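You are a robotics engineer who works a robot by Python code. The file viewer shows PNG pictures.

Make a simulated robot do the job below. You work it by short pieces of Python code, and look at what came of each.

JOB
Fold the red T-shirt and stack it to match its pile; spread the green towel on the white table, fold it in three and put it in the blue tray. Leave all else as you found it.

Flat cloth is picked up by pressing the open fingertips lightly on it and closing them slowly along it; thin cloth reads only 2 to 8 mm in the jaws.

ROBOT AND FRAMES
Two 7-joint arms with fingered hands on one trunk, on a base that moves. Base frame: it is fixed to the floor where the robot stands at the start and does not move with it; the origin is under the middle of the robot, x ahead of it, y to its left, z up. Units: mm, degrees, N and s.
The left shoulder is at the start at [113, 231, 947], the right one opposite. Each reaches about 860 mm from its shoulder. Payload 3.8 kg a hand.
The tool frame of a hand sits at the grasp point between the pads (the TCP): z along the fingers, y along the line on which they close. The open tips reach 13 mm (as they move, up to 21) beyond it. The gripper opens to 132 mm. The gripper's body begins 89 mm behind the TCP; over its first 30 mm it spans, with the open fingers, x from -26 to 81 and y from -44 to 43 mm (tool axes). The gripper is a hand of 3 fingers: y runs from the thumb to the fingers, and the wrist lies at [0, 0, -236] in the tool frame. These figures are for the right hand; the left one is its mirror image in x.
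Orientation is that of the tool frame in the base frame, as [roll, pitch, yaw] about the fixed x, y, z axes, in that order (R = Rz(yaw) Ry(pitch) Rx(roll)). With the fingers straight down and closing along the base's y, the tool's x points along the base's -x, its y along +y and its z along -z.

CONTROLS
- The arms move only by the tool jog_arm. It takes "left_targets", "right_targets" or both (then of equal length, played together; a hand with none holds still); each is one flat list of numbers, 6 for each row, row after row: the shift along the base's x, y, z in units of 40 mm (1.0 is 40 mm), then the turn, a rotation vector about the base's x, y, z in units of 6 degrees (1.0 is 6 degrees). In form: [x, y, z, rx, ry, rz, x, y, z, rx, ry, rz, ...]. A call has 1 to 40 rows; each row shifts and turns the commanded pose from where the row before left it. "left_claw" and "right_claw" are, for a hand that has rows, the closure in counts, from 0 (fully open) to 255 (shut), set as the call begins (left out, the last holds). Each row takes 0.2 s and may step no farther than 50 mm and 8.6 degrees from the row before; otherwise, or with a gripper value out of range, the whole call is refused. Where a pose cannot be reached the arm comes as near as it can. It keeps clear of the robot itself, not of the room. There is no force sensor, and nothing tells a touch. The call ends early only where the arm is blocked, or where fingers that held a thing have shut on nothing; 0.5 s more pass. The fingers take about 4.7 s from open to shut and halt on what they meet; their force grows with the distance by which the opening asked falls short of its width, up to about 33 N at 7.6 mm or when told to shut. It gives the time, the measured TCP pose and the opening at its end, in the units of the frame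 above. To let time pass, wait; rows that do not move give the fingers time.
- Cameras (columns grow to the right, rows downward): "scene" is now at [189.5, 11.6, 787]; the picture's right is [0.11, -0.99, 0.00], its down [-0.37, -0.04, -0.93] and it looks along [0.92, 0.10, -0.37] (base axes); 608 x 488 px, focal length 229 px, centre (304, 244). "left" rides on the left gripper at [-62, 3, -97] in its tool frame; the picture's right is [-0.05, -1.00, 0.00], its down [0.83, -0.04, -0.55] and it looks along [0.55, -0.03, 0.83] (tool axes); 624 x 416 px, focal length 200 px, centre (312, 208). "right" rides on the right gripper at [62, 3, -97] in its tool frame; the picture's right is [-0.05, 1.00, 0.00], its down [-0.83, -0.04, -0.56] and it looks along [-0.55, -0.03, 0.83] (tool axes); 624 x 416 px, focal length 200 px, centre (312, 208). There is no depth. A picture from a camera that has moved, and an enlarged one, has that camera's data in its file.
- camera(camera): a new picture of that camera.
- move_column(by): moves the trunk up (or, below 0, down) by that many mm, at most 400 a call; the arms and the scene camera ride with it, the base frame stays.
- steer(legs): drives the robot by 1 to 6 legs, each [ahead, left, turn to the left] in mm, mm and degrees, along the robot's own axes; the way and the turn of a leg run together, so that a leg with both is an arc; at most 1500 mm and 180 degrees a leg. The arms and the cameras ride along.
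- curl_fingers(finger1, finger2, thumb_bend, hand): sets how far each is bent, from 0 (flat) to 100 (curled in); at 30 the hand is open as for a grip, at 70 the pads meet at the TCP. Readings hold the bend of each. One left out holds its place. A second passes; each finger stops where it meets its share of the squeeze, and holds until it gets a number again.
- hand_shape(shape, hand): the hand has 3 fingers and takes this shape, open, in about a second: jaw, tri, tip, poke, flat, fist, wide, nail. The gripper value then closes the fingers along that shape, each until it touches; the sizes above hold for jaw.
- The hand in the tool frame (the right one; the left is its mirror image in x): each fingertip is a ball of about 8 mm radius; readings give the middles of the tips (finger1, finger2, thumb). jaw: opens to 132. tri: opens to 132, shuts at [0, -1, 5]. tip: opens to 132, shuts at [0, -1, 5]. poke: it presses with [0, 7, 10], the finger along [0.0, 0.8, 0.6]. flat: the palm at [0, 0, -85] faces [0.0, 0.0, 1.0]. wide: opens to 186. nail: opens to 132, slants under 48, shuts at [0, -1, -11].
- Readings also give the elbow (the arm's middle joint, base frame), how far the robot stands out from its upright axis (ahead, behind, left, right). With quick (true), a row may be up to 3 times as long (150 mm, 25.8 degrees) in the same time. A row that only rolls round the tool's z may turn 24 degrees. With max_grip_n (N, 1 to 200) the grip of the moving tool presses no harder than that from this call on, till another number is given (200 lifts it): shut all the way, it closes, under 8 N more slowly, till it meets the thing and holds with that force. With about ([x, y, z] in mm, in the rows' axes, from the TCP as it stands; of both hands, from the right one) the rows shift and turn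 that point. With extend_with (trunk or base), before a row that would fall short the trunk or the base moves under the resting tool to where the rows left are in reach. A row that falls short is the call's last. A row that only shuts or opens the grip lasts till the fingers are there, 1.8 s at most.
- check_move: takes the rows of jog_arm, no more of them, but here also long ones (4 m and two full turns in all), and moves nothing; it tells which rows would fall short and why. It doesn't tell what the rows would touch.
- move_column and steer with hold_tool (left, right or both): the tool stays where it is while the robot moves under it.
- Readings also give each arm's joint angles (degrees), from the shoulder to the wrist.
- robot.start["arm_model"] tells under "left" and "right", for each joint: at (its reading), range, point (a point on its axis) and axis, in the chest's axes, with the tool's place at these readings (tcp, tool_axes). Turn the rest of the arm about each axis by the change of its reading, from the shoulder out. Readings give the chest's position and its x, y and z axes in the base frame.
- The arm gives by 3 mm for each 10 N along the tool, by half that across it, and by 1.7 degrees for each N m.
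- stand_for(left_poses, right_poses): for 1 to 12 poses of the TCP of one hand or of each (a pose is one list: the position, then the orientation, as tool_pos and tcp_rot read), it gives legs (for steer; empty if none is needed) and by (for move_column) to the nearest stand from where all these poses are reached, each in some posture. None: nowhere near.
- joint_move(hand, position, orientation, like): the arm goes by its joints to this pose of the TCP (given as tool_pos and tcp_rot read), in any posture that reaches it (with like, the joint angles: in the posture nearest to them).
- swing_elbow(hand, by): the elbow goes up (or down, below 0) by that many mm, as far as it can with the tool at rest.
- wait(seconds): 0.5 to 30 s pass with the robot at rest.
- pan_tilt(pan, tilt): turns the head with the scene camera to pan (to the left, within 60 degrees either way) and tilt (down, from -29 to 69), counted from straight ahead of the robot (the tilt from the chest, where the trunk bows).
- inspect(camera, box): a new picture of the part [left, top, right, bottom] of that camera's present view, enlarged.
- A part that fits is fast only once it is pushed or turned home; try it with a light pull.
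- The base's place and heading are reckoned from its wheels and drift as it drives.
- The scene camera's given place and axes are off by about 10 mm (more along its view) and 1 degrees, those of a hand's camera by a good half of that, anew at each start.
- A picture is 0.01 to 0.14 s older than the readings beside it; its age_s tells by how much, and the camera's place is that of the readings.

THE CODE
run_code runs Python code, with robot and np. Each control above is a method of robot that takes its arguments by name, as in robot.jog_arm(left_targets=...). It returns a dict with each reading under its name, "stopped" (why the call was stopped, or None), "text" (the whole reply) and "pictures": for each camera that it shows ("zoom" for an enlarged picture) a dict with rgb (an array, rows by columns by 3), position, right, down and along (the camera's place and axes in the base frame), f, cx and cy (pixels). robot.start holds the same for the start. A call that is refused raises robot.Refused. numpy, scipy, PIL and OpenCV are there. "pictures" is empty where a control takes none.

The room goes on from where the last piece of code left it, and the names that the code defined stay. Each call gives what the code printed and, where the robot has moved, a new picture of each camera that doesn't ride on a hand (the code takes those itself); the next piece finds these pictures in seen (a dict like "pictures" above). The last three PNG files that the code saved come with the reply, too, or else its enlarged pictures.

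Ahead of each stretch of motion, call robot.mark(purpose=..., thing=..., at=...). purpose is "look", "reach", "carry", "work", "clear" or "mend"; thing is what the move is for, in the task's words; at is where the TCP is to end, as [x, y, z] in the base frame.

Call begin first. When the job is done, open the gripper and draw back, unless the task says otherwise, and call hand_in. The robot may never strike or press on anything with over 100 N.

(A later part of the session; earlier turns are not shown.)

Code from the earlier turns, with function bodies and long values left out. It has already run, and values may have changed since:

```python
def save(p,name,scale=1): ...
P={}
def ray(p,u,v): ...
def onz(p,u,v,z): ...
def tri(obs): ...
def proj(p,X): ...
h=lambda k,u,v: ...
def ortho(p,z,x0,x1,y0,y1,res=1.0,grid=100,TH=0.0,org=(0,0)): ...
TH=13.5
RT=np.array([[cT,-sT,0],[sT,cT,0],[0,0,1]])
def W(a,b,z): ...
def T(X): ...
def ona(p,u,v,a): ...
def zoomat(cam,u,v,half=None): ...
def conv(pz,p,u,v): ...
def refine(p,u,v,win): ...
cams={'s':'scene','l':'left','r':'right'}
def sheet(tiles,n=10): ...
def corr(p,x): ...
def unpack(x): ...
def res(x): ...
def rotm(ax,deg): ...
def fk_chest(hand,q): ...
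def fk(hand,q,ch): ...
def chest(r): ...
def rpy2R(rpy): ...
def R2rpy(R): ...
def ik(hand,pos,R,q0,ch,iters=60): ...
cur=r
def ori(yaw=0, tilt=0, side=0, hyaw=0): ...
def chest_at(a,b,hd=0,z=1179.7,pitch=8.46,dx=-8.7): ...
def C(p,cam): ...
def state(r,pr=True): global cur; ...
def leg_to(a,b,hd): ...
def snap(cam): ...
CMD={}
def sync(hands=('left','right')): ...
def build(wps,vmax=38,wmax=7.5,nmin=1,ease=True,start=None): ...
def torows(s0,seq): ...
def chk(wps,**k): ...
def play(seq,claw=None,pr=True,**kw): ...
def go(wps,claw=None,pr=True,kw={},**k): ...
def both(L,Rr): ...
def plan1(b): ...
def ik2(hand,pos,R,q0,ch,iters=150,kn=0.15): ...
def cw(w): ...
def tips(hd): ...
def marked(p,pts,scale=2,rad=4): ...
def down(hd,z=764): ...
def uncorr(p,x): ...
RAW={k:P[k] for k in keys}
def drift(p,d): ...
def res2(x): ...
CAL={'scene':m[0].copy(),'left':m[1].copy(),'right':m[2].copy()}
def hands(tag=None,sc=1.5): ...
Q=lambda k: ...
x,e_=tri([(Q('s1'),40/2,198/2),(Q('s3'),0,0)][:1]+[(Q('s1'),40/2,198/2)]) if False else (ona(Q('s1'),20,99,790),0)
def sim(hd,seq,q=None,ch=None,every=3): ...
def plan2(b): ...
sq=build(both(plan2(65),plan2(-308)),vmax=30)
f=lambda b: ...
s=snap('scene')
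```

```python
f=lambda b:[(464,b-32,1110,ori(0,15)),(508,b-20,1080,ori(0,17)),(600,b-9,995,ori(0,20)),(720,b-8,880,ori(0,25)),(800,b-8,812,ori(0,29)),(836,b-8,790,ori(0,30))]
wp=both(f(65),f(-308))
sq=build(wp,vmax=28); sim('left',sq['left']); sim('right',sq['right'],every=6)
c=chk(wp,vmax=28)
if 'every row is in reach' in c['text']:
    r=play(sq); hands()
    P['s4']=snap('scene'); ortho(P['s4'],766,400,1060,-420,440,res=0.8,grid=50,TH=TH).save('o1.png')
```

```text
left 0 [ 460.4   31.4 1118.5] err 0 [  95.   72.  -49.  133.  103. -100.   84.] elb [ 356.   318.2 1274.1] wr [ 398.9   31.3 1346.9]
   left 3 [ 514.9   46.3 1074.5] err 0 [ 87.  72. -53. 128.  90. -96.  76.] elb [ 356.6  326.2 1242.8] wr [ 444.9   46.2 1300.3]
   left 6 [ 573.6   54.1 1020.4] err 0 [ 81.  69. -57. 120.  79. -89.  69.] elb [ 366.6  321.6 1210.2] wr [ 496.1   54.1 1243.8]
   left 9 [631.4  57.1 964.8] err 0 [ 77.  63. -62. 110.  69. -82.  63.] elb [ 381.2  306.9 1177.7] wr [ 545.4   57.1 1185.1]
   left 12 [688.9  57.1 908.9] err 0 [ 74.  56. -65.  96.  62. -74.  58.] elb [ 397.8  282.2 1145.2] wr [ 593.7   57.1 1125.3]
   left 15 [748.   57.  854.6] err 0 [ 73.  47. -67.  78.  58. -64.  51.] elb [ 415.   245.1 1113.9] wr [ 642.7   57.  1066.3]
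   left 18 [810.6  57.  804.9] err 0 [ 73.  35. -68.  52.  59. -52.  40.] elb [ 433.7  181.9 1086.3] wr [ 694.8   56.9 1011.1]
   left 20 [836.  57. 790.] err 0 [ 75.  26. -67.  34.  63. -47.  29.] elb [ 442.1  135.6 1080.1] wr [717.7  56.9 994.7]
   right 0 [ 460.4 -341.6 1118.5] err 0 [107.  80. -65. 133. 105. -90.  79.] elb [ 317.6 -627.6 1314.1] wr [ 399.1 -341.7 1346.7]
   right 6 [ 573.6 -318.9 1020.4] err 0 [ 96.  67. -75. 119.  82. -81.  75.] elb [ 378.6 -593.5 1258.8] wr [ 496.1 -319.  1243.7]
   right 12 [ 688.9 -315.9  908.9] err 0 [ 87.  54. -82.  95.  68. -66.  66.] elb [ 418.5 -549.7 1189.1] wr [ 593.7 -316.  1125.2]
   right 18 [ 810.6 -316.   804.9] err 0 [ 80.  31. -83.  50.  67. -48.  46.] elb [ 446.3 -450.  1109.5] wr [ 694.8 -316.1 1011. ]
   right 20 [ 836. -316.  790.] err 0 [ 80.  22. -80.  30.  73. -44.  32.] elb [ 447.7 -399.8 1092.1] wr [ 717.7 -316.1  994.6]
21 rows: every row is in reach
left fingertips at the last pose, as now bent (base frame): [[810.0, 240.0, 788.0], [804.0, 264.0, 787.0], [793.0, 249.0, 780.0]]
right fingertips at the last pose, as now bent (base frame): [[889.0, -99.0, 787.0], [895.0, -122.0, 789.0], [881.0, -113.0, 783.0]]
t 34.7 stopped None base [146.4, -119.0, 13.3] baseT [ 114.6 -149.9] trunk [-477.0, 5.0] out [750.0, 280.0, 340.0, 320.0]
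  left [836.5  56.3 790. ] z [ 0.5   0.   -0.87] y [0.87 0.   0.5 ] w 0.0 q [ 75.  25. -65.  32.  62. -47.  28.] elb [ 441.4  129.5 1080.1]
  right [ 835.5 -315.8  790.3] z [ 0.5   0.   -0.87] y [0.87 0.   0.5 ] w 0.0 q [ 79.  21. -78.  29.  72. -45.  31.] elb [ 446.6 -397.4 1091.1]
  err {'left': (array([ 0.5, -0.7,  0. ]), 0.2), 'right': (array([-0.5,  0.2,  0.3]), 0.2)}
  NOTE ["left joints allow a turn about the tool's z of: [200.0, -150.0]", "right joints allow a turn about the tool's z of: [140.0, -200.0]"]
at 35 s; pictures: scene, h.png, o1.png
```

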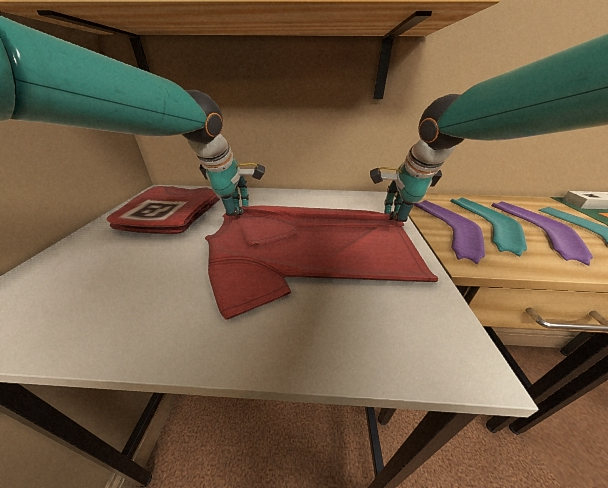

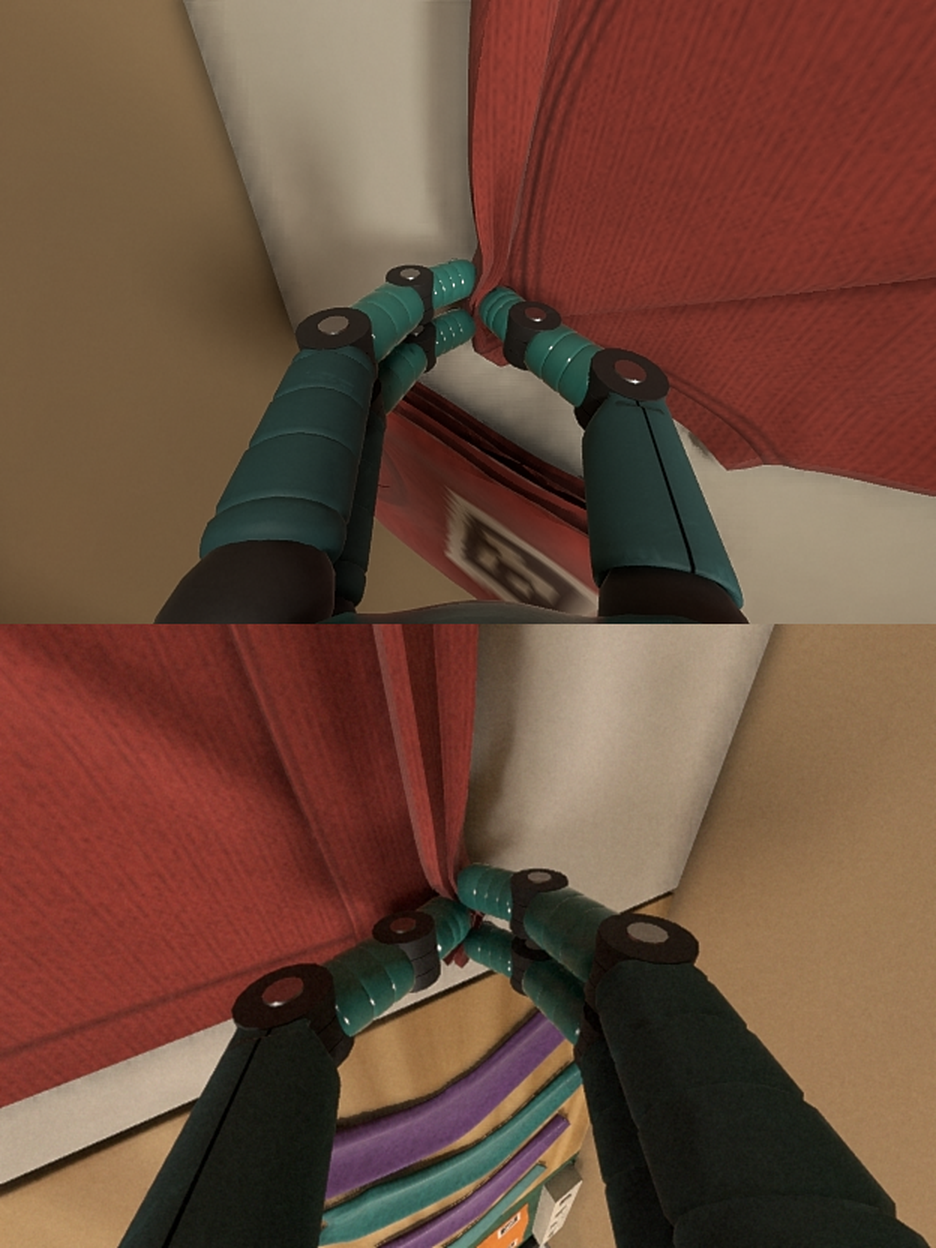

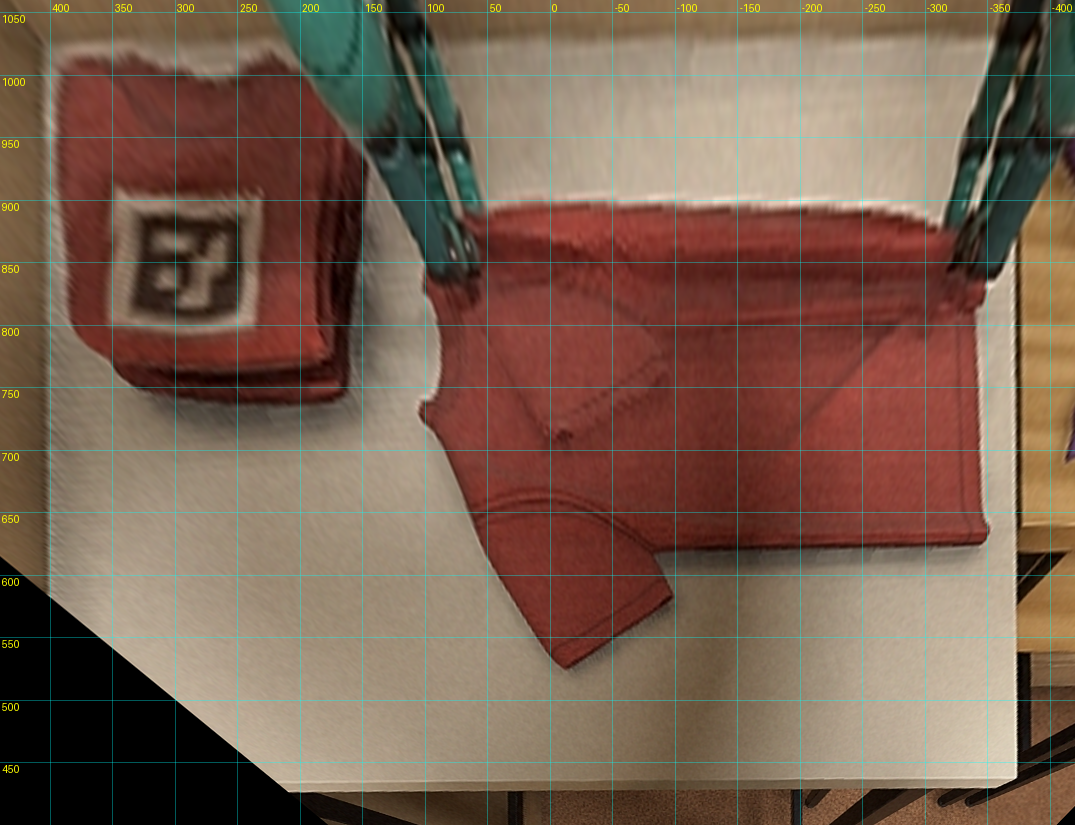

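```python
robot.mark(purpose="clear",thing="red T-shirt",at=W(620,10,850).tolist())
f=lambda b:[(838,b-8,786,ori(0,30)),(838,b-8,792,ori(0,30))]
r=go(both(f(65),f(-308)),claw={'left':cw(32),'right':cw(32)},nmin=6,ease=False)
hands()
```

```text
t 36.4 stopped None base [146.4, -119.0, 13.3] baseT [ 114.6 -149.9] trunk [-477.0, 5.0] out [770.0, 280.0, 340.0, 320.0]
  left [837.5  56.  792.4] z [ 0.5   0.   -0.87] y [0.87 0.   0.5 ] w 34.2 q [ 75.  25. -65.  32.  62. -48.  28.] elb [ 442.1  128.4 1081. ]
  right [ 837.5 -316.3  792.7] z [ 0.5   0.   -0.87] y [0.87 0.   0.5 ] w 34.2 q [ 79.  21. -77.  28.  72. -45.  30.] elb [ 447.1 -395.3 1091. ]
  err {'left': (array([-0.5, -1. ,  0.4]), 0.2), 'right': (array([-0.5, -0.3,  0.7]), 0.2)}
  NOTE ["left joints allow a turn about the tool's z of: [200.0, -150.0]", "right joints allow a turn about the tool's z of: [140.0, -200.0]"]
at 36 s; pictures: scene, h.png
```

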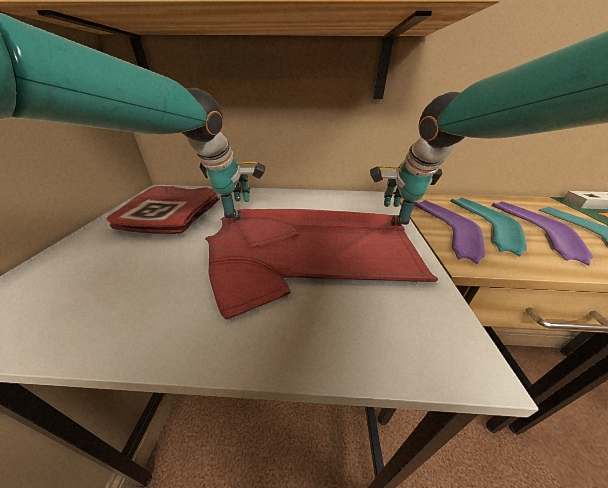

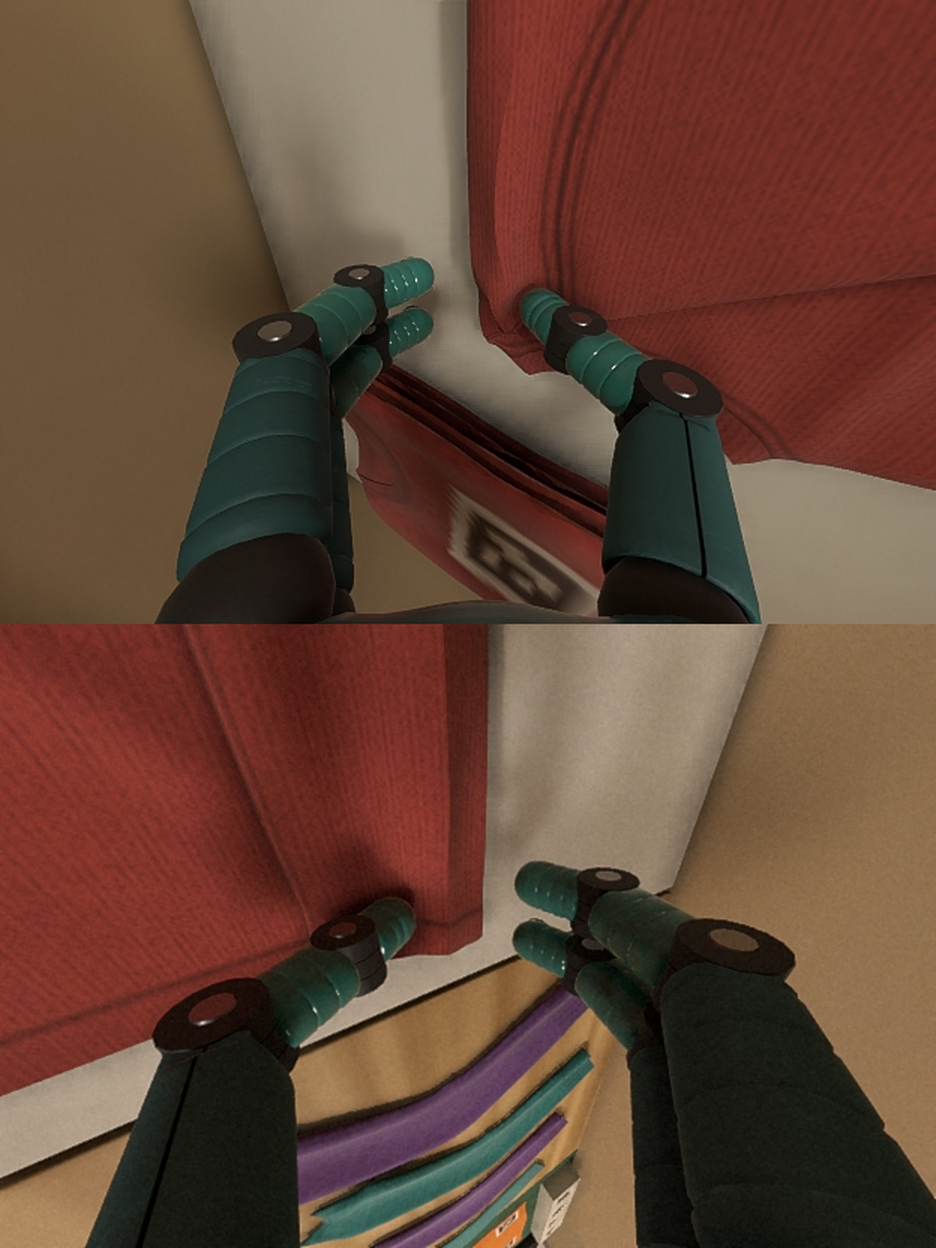

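```python
robot.mark(purpose="reach",thing="red T-shirt",at=W(560,-20,774).tolist())
wp=both([(825,57,825,ori(0,28)),(700,20,865,ori(0,13)),(562,-18,845,ori(0,0))],[(825,-316,825,ori(0,28)),(740,-319,865,ori(0,13)),(652,-322,845,ori(0,0))])
r=go(wp,claw={'left':cw(34),'right':cw(30)})
hands('5'); P['s5']=snap('scene')
def orth(p,z=766,box=(450,950,-400,200),res=0.6,grid=50): return ortho(p,z,*box,res=res,grid=grid,TH=TH)
orth(P['s5']).save('o1.png')
sheet([orth(P['l5'],box=(450,950,-200,200)),orth(P['r5'],box=(450,950,-420,-20))],2).save('o2.png')
```

```text
t 39.1 stopped None base [146.4, -119.0, 13.3] baseT [ 114.6 -149.9] trunk [-477.0, 5.0] out [600.0, 280.0, 450.0, 440.0]
  left [562.  -18.8 844.8] z [ 0. -0. -1.] y [ 1. -0.  0.] w 33.3 q [ 72.  46. -68.  99.  76. -86.  66.] elb [ 414.8  240.9 1109. ]
  right [ 651.4 -322.3  845.9] z [-0.  0. -1.] y [ 1. -0. -0.] w 29.1 q [ 83.  45. -80.  75.  88. -77.  47.] elb [ 433.8 -514.4 1152.9]
  err {'left': (array([ 0. , -0.8, -0.2]), 0.2), 'right': (array([-0.6, -0.3,  0.9]), 0.1)}
  NOTE ["left joints allow a turn about the tool's z of: [240.0, -120.0]", "right joints allow a turn about the tool's z of: [120.0, -220.0]"]
at 39 s; pictures: scene, h.png, o1.png, o2.png
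```

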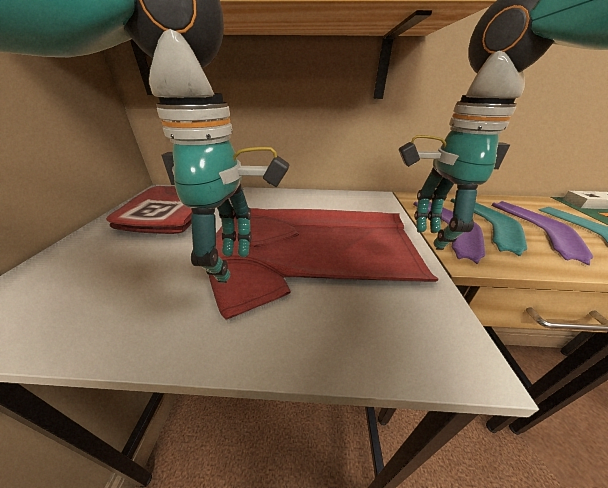

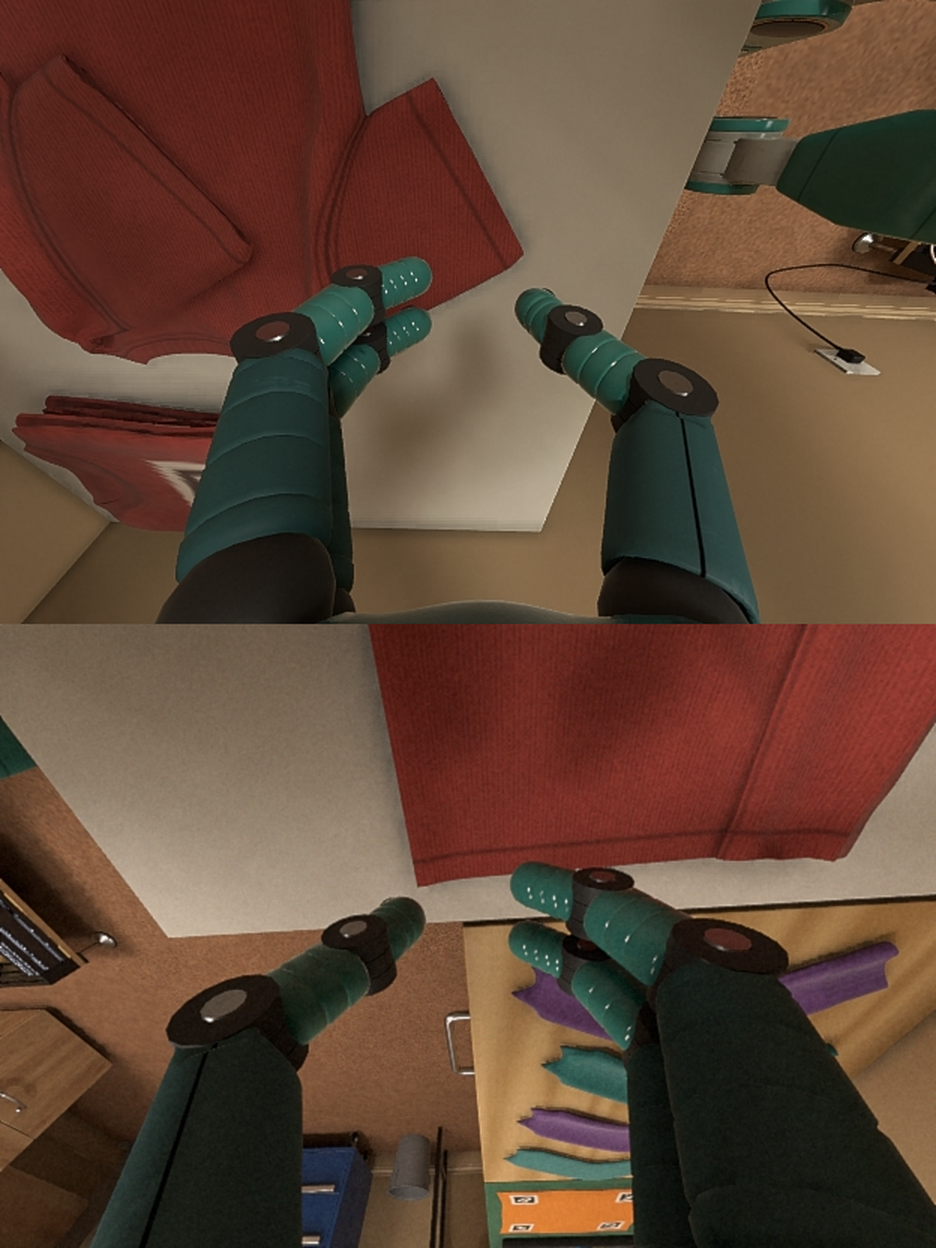

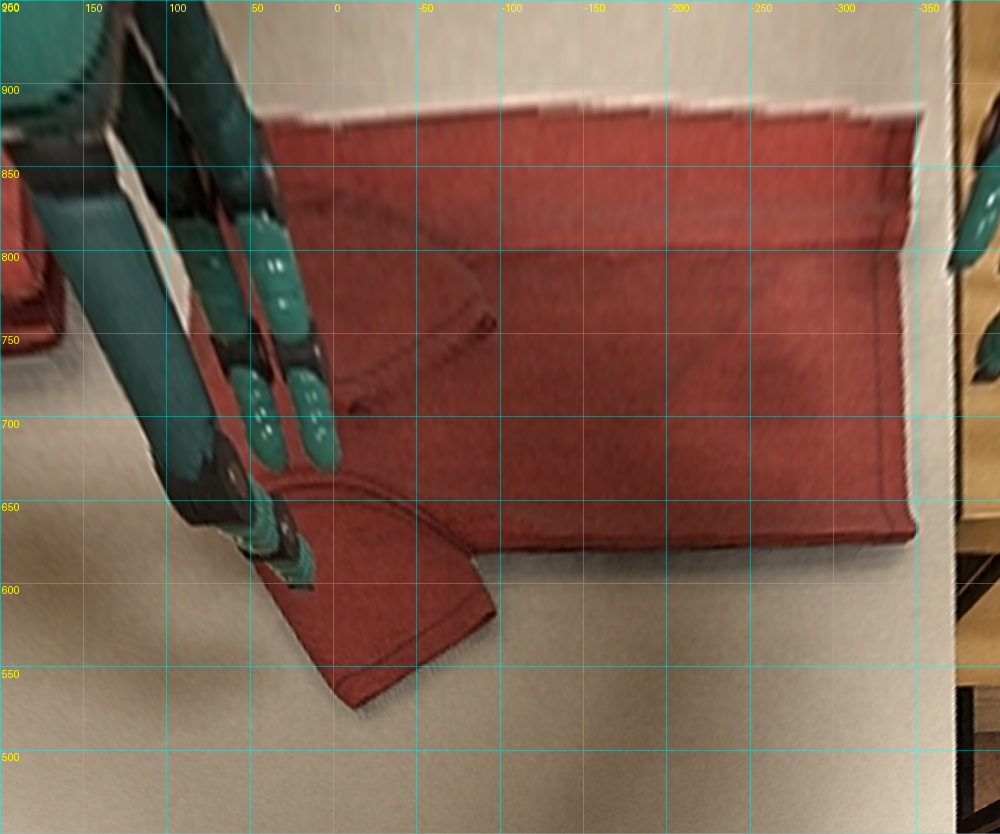

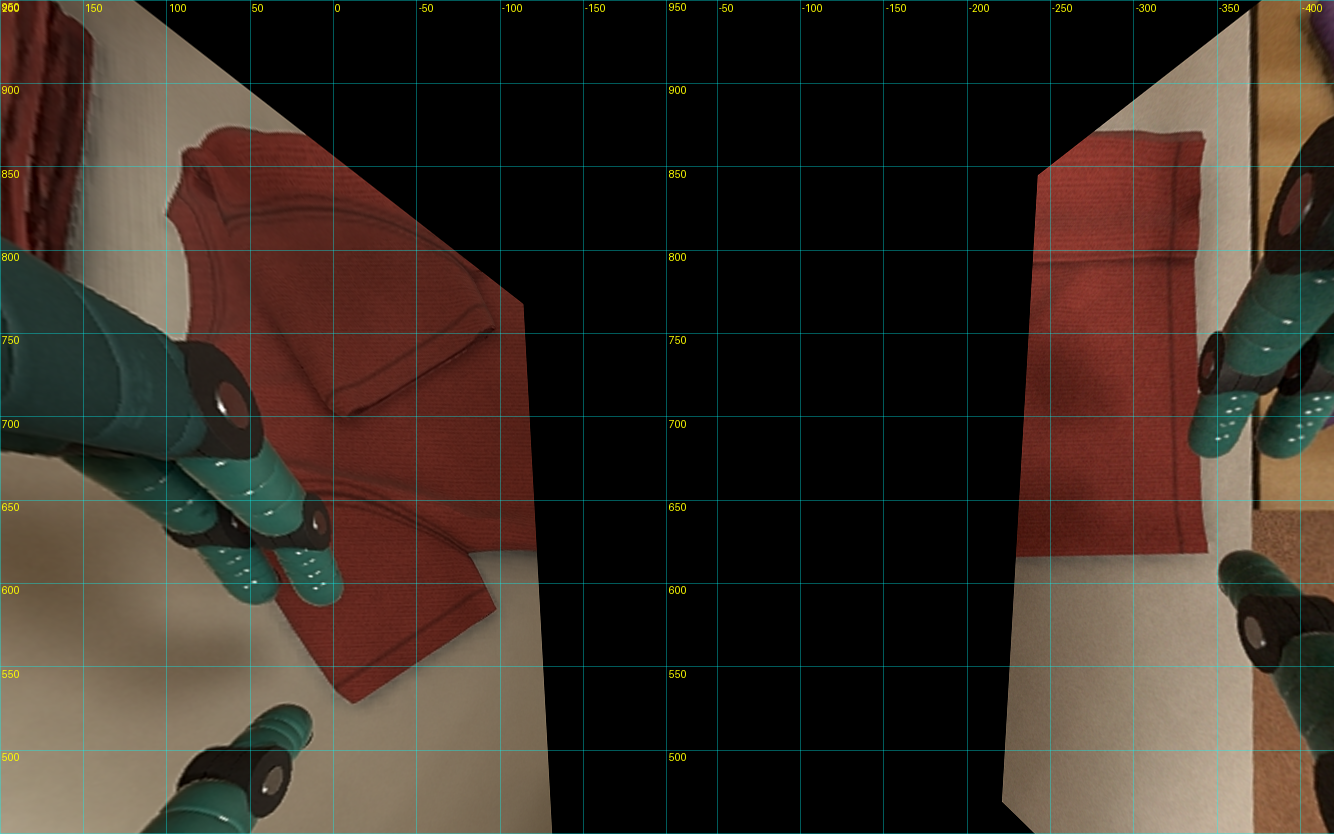

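```python
ch=chest_at(265,-245,dx=-9)
q=np.array(cur['left_joint angles'])
for nm,w in [('sleeve',(557,-18,776,ori())),('top',(696,-18,890,ori())),('end',(812,-18,787,ori(0,0))),('hem',(796,-322,776,ori(-90))),('mid',(790,-120,930,ori(-90,25))),('collar',(783,65,790,ori(-90,0,-20))),('pile',(930,238,820,ori(0,35)))]:
    q,e_,pts=ik('left',W(*w[:3]),w[3],q,ch,iters=200); print(nm,'err %.1f'%e_,q.round(0),'elb',T(pts[3]),'wr',T(pts[5]))
lg=leg_to(265,-245,0); print(lg)
r=state(robot.steer(legs=[lg],hold_tool='both')); sync()
P['s6']=snap('scene'); hands('6')
sheet([orth(P['l6'],box=(450,950,-200,200)),orth(P['r6'],box=(450,950,-420,-20))],2).save('o2.png')
```

```text
sleeve err 0.0 [ 52.  68. -73. 130.  60. -76.  77.] elb [ 467.4  254.6 1096.7] wr [ 556.9  -18.  1012.4]
top err 0.0 [ 71.  65. -65. 110.  83. -85.  60.] elb [ 522.3  223.9 1154.7] wr [ 695.9  -18.  1126.4]
end err 0.0 [ 70.  45. -69.  70.  78. -77.  39.] elb [ 570.1  142.  1096.6] wr [ 811.9  -18.1 1023.4]
hem err 0.2 [ 85.  -2. -76.  29.  80. -75. -42.] elb [ 582.4 -128.6 1093.5] wr [ 795.8 -321.9 1012.4]
mid err 0.1 [ 86.  53. -77. 109.  62. -76. -12.] elb [ 578.8  154.4 1186.8] wr [ 690.  -120.  1144.3]
collar err 0.0 [ 65.  63. -72.  71. 107. -63. -76.] elb [ 515.3  223.4 1120.7] wr [ 783.   145.8 1012.2]
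pile err 0.1 [ 68.  63. -81.  53.  96. -31.   5.] elb [ 520.   221.8 1131.6] wr [ 794.4  237.9 1013.7]
[150.59089023195108, -94.84894040272142, 0.1999999999999993]
t 44.2 stopped stopped in leg 1: the robot was blocked (the scanner: something stands in the base's way); the commanded pose is now the measured one base [238.3, -149.5, 13.7] baseT [ 196.8 -201. ] trunk [-477.0, 5.0] out [520.0, 280.0, 520.0, 440.0]
  left [560.3 -18.  845.1] z [ 0. -0. -1.] y [1. 0. 0.] w 33.3 q [ 65.  60. -67. 121.  74. -84.  74.] elb [ 448.7  258.5 1118.1]
  right [ 649.3 -321.9  845.7] z [-0. -0. -1.] y [ 1. -0. -0.] w 29.1 q [ 82.  47. -82.  97.  83. -77.  68.] elb [ 514.5 -578.  1155.1]
at 44 s; pictures: scene, h.png, o2.png
```

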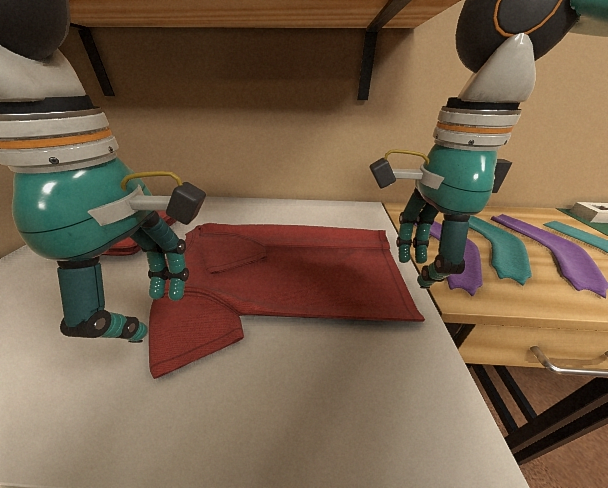

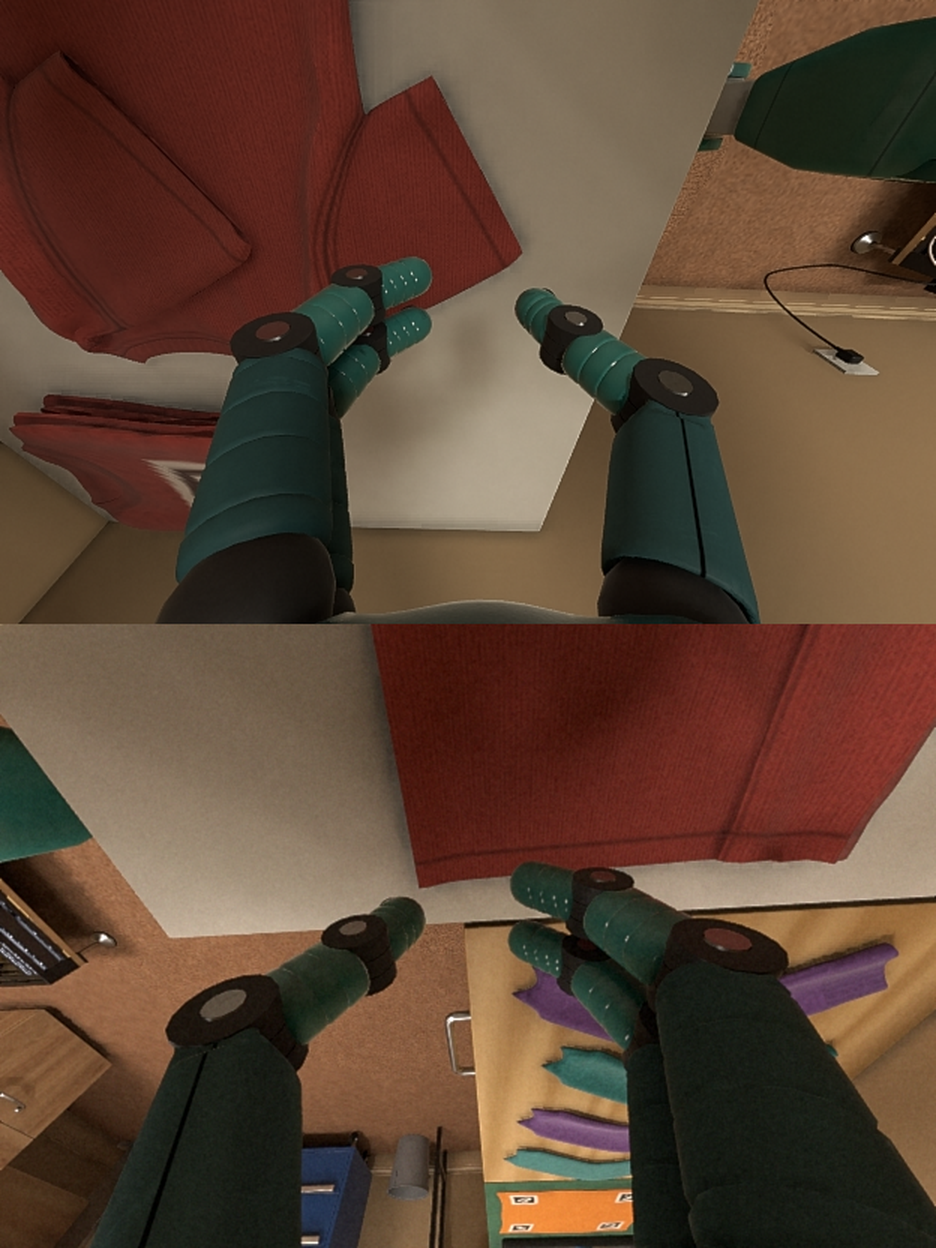

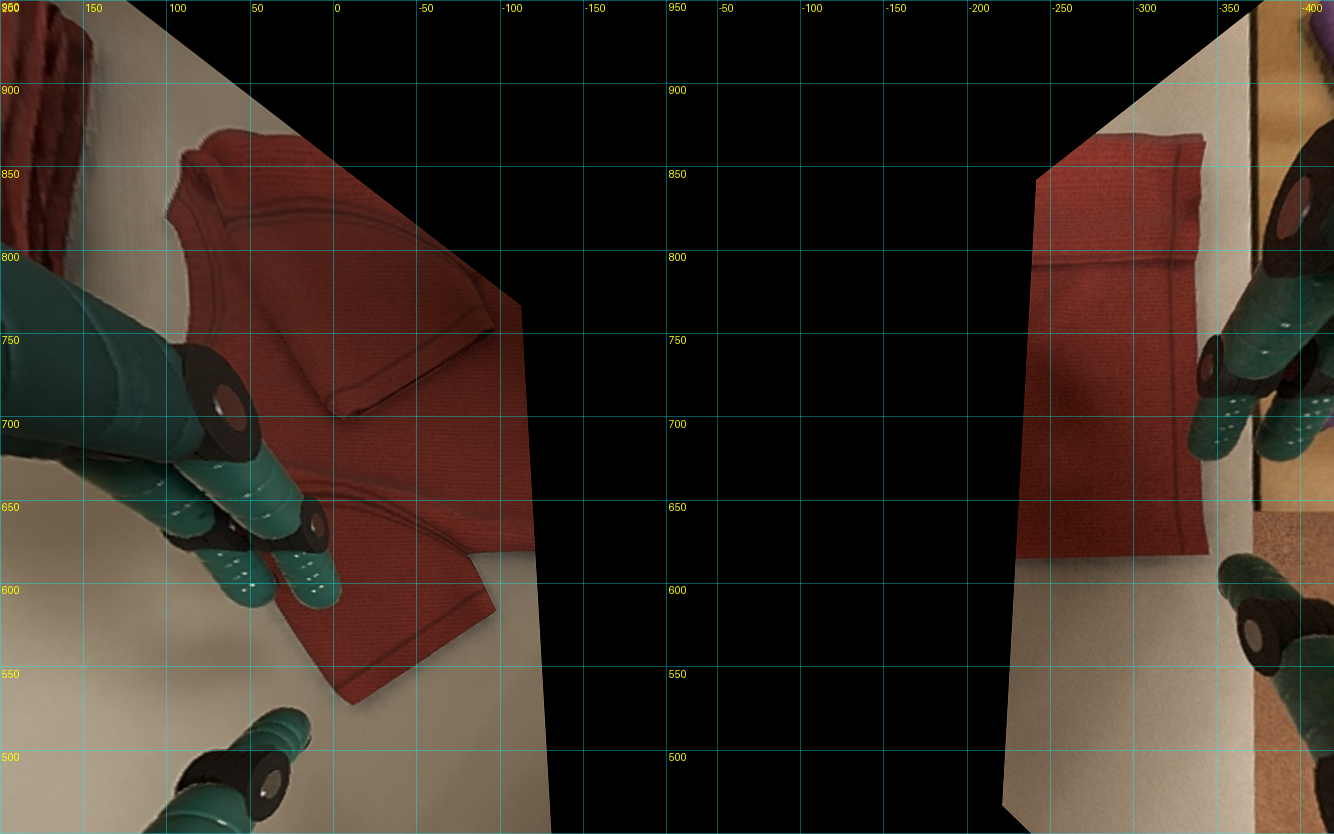

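```python
robot.mark(purpose="reach",thing="red T-shirt",at=W(559,-16,774).tolist())
r=go(both([(559,-16,792,ori()),(559,-16,773.5)],[(637,-320,792,ori()),(637,-320,774)]),vmax=25)
robot.mark(purpose="work",thing="red T-shirt",at=W(814,-8,788).tolist())
def line(hd,tgt,n,hold=0):
    p0,R0=CMD[hd]; p1=W(*tgt)
    return [(p0+(p1-p0)*(i+1)/n,R0) for i in range(n)]+[(p1,R0)]*hold
r=play({'left':line('left',(574,-16,773),6,1),'right':line('right',(651,-320,773.5),6,1)},claw={'left':255,'right':255})
print(r['left_fingertips'],r['right_fingertips'])
hands()
```

```text
t 45.9 stopped None base [238.3, -149.5, 13.7] baseT [ 196.8 -201. ] trunk [-477.0, 5.0] out [510.0, 280.0, 520.0, 440.0]
  left [559.2 -16.1 775.2] z [ 0. -0. -1.] y [1. 0. 0.] w 33.9 q [ 59.  56. -71. 115.  66. -79.  71.] elb [ 441.8  251.  1080. ]
  right [ 637.7 -320.   776. ] z [ 0.01 -0.   -1.  ] y [ 1.   -0.    0.01] w 29.4 q [ 76.  43. -84.  94.  76. -71.  69.] elb [ 508.8 -570.7 1114.1]
  err {'left': (array([ 0.2, -0.1,  1.7]), 0.2), 'right': (array([ 0.7, -0. ,  2. ]), 0.4)}
  NOTE ["left joints allow a turn about the tool's z of: [250.0, -130.0]", "right joints allow a turn about the tool's z of: [140.0, -240.0]"]
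t 47.8 stopped None base [238.3, -149.5, 13.7] baseT [ 196.8 -201. ] trunk [-477.0, 5.0] out [510.0, 280.0, 510.0, 430.0]
  left [575.  -16.8 776.3] z [ 0.   -0.01 -1.  ] y [1. 0. 0.] w 0.0 q [ 60.  55. -71. 112.  67. -79.  69.] elb [ 446.6  245.4 1081. ]
  right [ 652.  -319.5  776.6] z [ 0.01  0.   -1.  ] y [ 1.   -0.    0.01] w 0.0 q [ 76.  42. -84.  90.  77. -71.  66.] elb [ 511.4 -564.1 1112.9]
  err {'left': (array([ 1. , -0.8,  3.3]), 0.4), 'right': (array([1. , 0.5, 3.1]), 0.4)}
  NOTE ["left joints allow a turn about the tool's z of: [250.0, -130.0]", "right joints allow a turn about the tool's z of: [110.0, -240.0]"]
[[-12.0, 5.1, 7.0], [12.3, 5.8, 6.6], [-0.3, -8.9, 4.7]] [[12.4, 5.4, 5.0], [-12.4, 4.8, 4.0], [-0.7, -10.5, 4.9]]
at 48 s; pictures: scene, h.png
```

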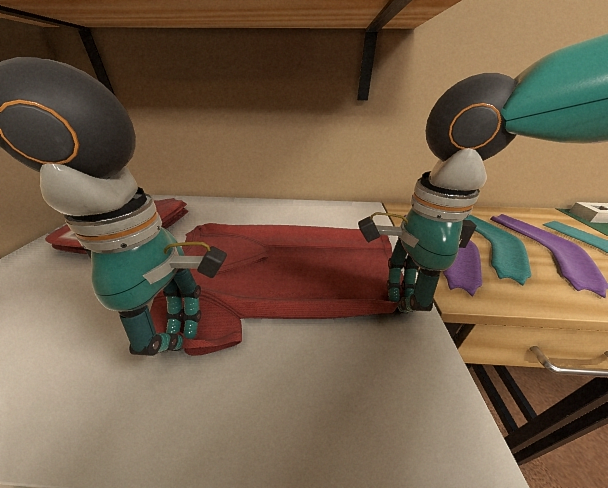

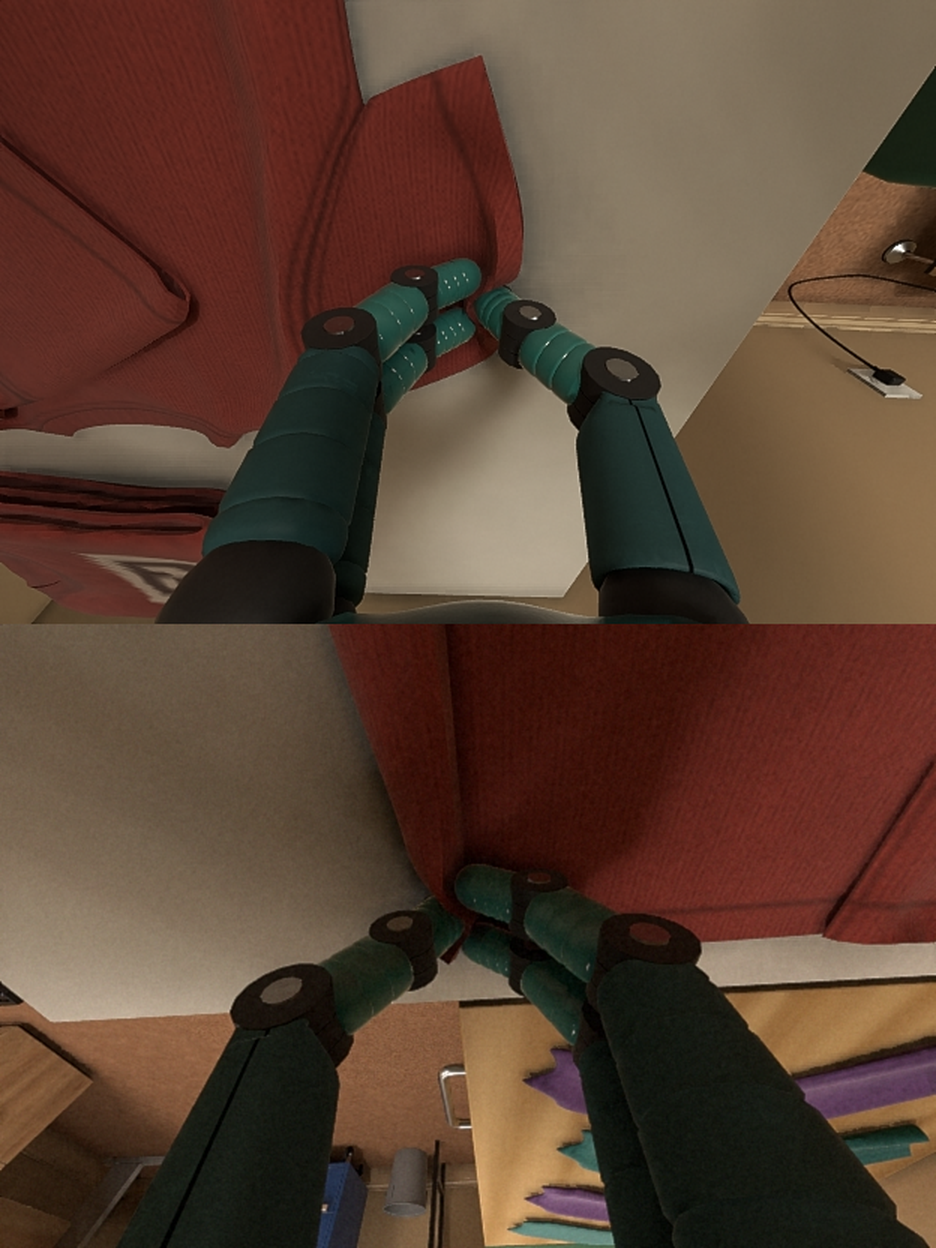

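```python
def boxd(p,lo,hi): return np.linalg.norm(np.maximum(0,np.maximum(np.array(lo)-p,p-np.array(hi))))
SHELF=((788,-372,1132),(1045,415,1156))
def clear(seq,verbose=True,tray=True):
    out={}
    for hd,s_ in seq.items():
        q=np.array(cur[hd+'_joint angles'],float); ch=chest(cur); mn={'shelf':(1e9,),'lwall':(1e9,),'bwall':(1e9,),'table':(1e9,)}; me=0
        sx=1 if hd=='right' else -1
        for i,(p,R_) in enumerate(s_):
            q,e_,pts=ik(hd,p,R_,q,ch); me=max(me,e_)
            el,wr=pts[3],p-236*R_[:,2]
            sph=[(el+(wr-el)*t,72-22*t,'fore%.1f'%t) for t in np.linspace(0,1,6)]+[(wr,55,'wrist')]+[(p-d*R_[:,2],46,'palm%d'%d) for d in (120,150,180)]
            sph+=[(p+R_@[sx*64,3,-99],22,'cam'),(p+R_@[-sx*35,0,-130],22,'box')]+[(p+R_@[0,y,-d],rr,'finger') for y,d,rr in ((45,50,24),(-45,50,16),(35,85,26),(-35,85,18))]
            for c,rad,nm in sph:
                c=RT.T@c
                for k,d in (('shelf',boxd(c,*SHELF)),('lwall',410-c[1]),('bwall',1040-c[0]),('table',boxd(c,(437,-377,730),(1040,410,762)))):
                    if d-rad<mn[k][0]: mn[k]=(round(float(d-rad)),i,nm)
        out[hd]=mn
        if verbose: print(hd,'ikerr %.1f'%me,mn,'end q',q.round(0),'elb',T(pts[3]))
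    return out
def arc(a0,a1,b0,b1,z0,z1,H,ths,Rf):
    out=[]
    for th in ths:
        t=th/180; c=(1-np.cos(np.radians(th)))/2
        out.append((a0+(a1-a0)*c,b0+(b1-b0)*c,z0+(z1-z0)*t+H*np.sin(np.radians(th)),Rf(t)))
    return out
tl=lambda t:ori(0,np.interp(t,[0,.4,.7,1],[0,6,17,12]))
ths=[25,50,75,100,125,150,180]
AL=arc(574,814,-16,-9,776,789,102,ths,tl); AR=arc(651,759,-320,-317,776,785,45,ths,lambda t:ori())
sq=build(both(AL,AR),vmax=26); clear(sq); chk(both(AL,AR),vmax=26)
r=go(both(AL[:3],AR[:3]),vmax=26); hands()
```

```text
left ikerr 0.2 {'shelf': (28, 12, 'wrist'), 'lwall': (87, 2, 'fore0.0'), 'bwall': (168, 15, 'finger'), 'table': (46, 0, 'finger')} end q [ 73.  36. -68.  58.  69. -68.  38.] elb [ 512.8  137.2 1088.4]
right ikerr 0.3 {'shelf': (38, 11, 'wrist'), 'lwall': (641, 11, 'cam'), 'bwall': (212, 15, 'finger'), 'table': (42, 0, 'finger')} end q [ 81.  29. -81.  56.  85. -73.  43.] elb [ 531.9 -490.2 1110.2]
16 rows: every row is in reach
left fingertips at the last pose, as now bent (base frame): [[802.0, 171.0, 784.0], [797.0, 195.0, 785.0], [788.0, 180.0, 784.0]]
right fingertips at the last pose, as now bent (base frame): [[813.0, -119.0, 781.0], [819.0, -142.0, 780.0], [805.0, -133.0, 780.0]]
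t 53.2 stopped None base [238.2, -149.5, 13.7] baseT [ 196.7 -201. ] trunk [-477.0, 5.0] out [550.0, 280.0, 500.0, 420.0]
  left [662.7 -13.9 880.2] z [ 0.11  0.   -0.99] y [ 0.99 -0.    0.11] w 0.0 q [ 72.  57. -65. 106.  74. -84.  63.] elb [ 473.1  236.1 1134.8]
  right [ 691.5 -319.1  823.7] z [ 0. -0. -1.] y [1. 0. 0.] w 0.0 q [ 82.  42. -81.  84.  83. -75.  60.] elb [ 522.2 -553.  1139.1]
  err {'left': (array([-0.3, -0.5,  0.3]), 0.2), 'right': (array([ 0.5, -0.3,  0.5]), 0.1)}
  NOTE ["left joints allow a turn about the tool's z of: [230.0, -110.0]", "right joints allow a turn about the tool's z of: [110.0, -230.0]"]
at 53 s; pictures: scene, h.png
```

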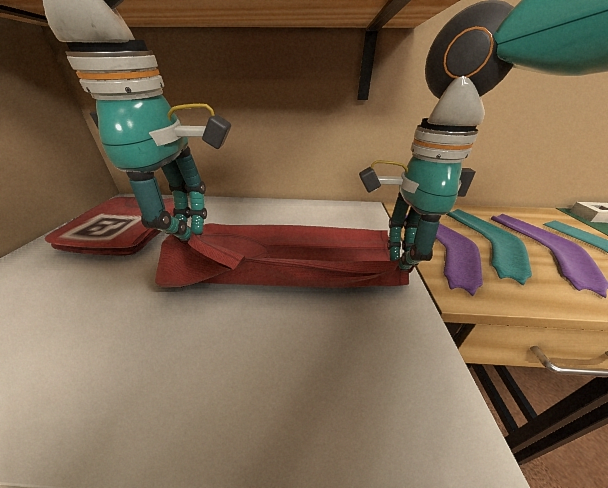

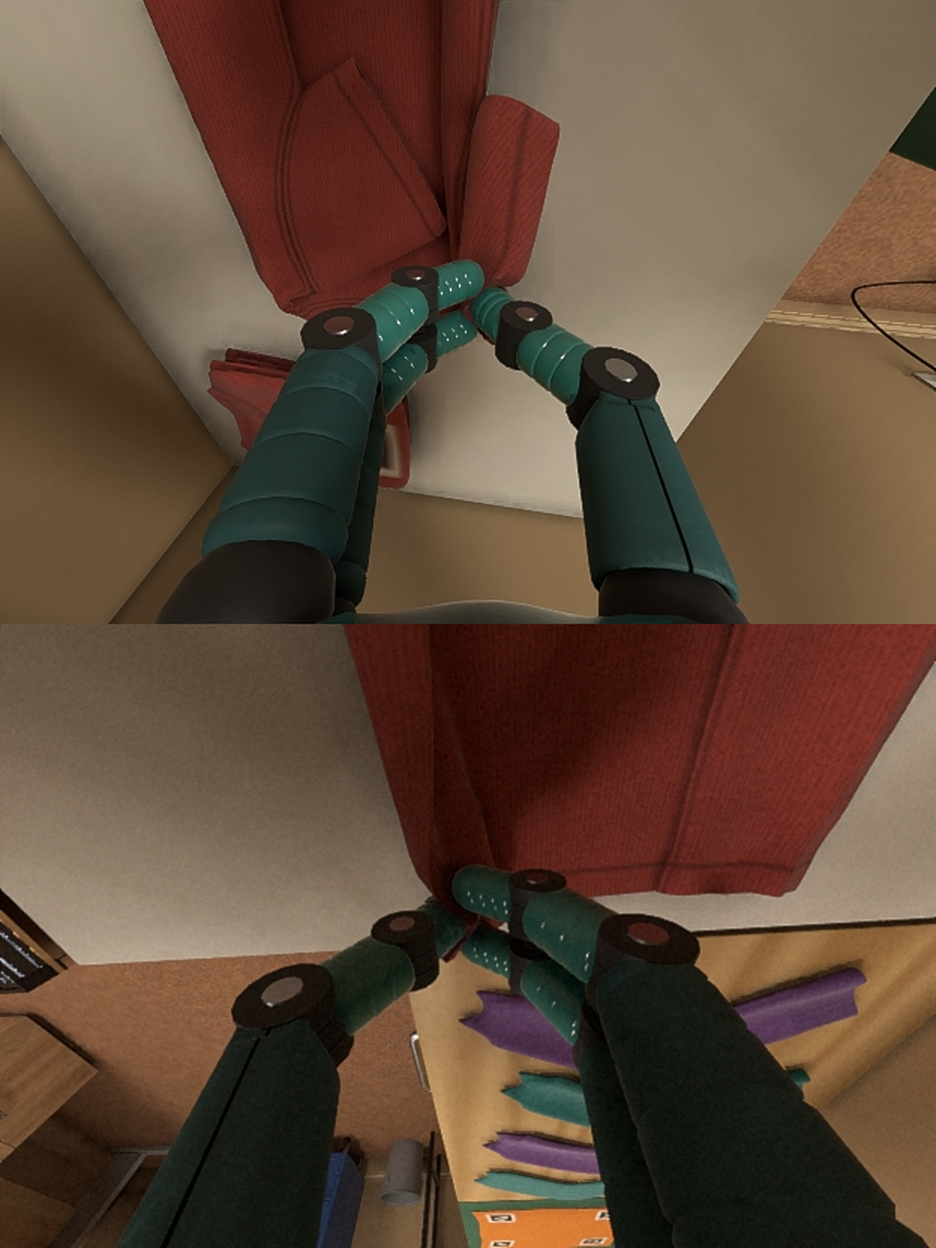

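```python
r=go(both(AL[3:],AR[3:]),vmax=26); hands('7'); P['s7']=snap('scene')
save(robot.inspect(camera='scene',box=[160,170,420,330])['pictures']['zoom'],'z.png',1.7)
```

```text
t 58.9 stopped None base [238.2, -149.5, 13.7] baseT [ 196.7 -201. ] trunk [-477.0, 5.0] out [660.0, 280.0, 410.0, 360.0]
  left [813.8  -9.5 789.3] z [ 0.21 -0.   -0.98] y [0.98 0.   0.21] w 0.0 q [ 72.  36. -67.  58.  69. -69.  38.] elb [ 512.4  138.2 1087. ]
  right [ 759.5 -316.9  785.4] z [ 0. -0. -1.] y [1. 0. 0.] w 0.0 q [ 80.  29. -80.  56.  84. -73.  44.] elb [ 532.2 -490.8 1109. ]
  err {'left': (array([-0.2, -0.5,  0.3]), 0.2), 'right': (array([0.5, 0.1, 0.4]), 0.2)}
  NOTE ["left joints allow a turn about the tool's z of: [210.0, -140.0]", "right joints allow a turn about the tool's z of: [130.0, -210.0]"]
at 59 s; pictures: scene, h.png, z.png
```

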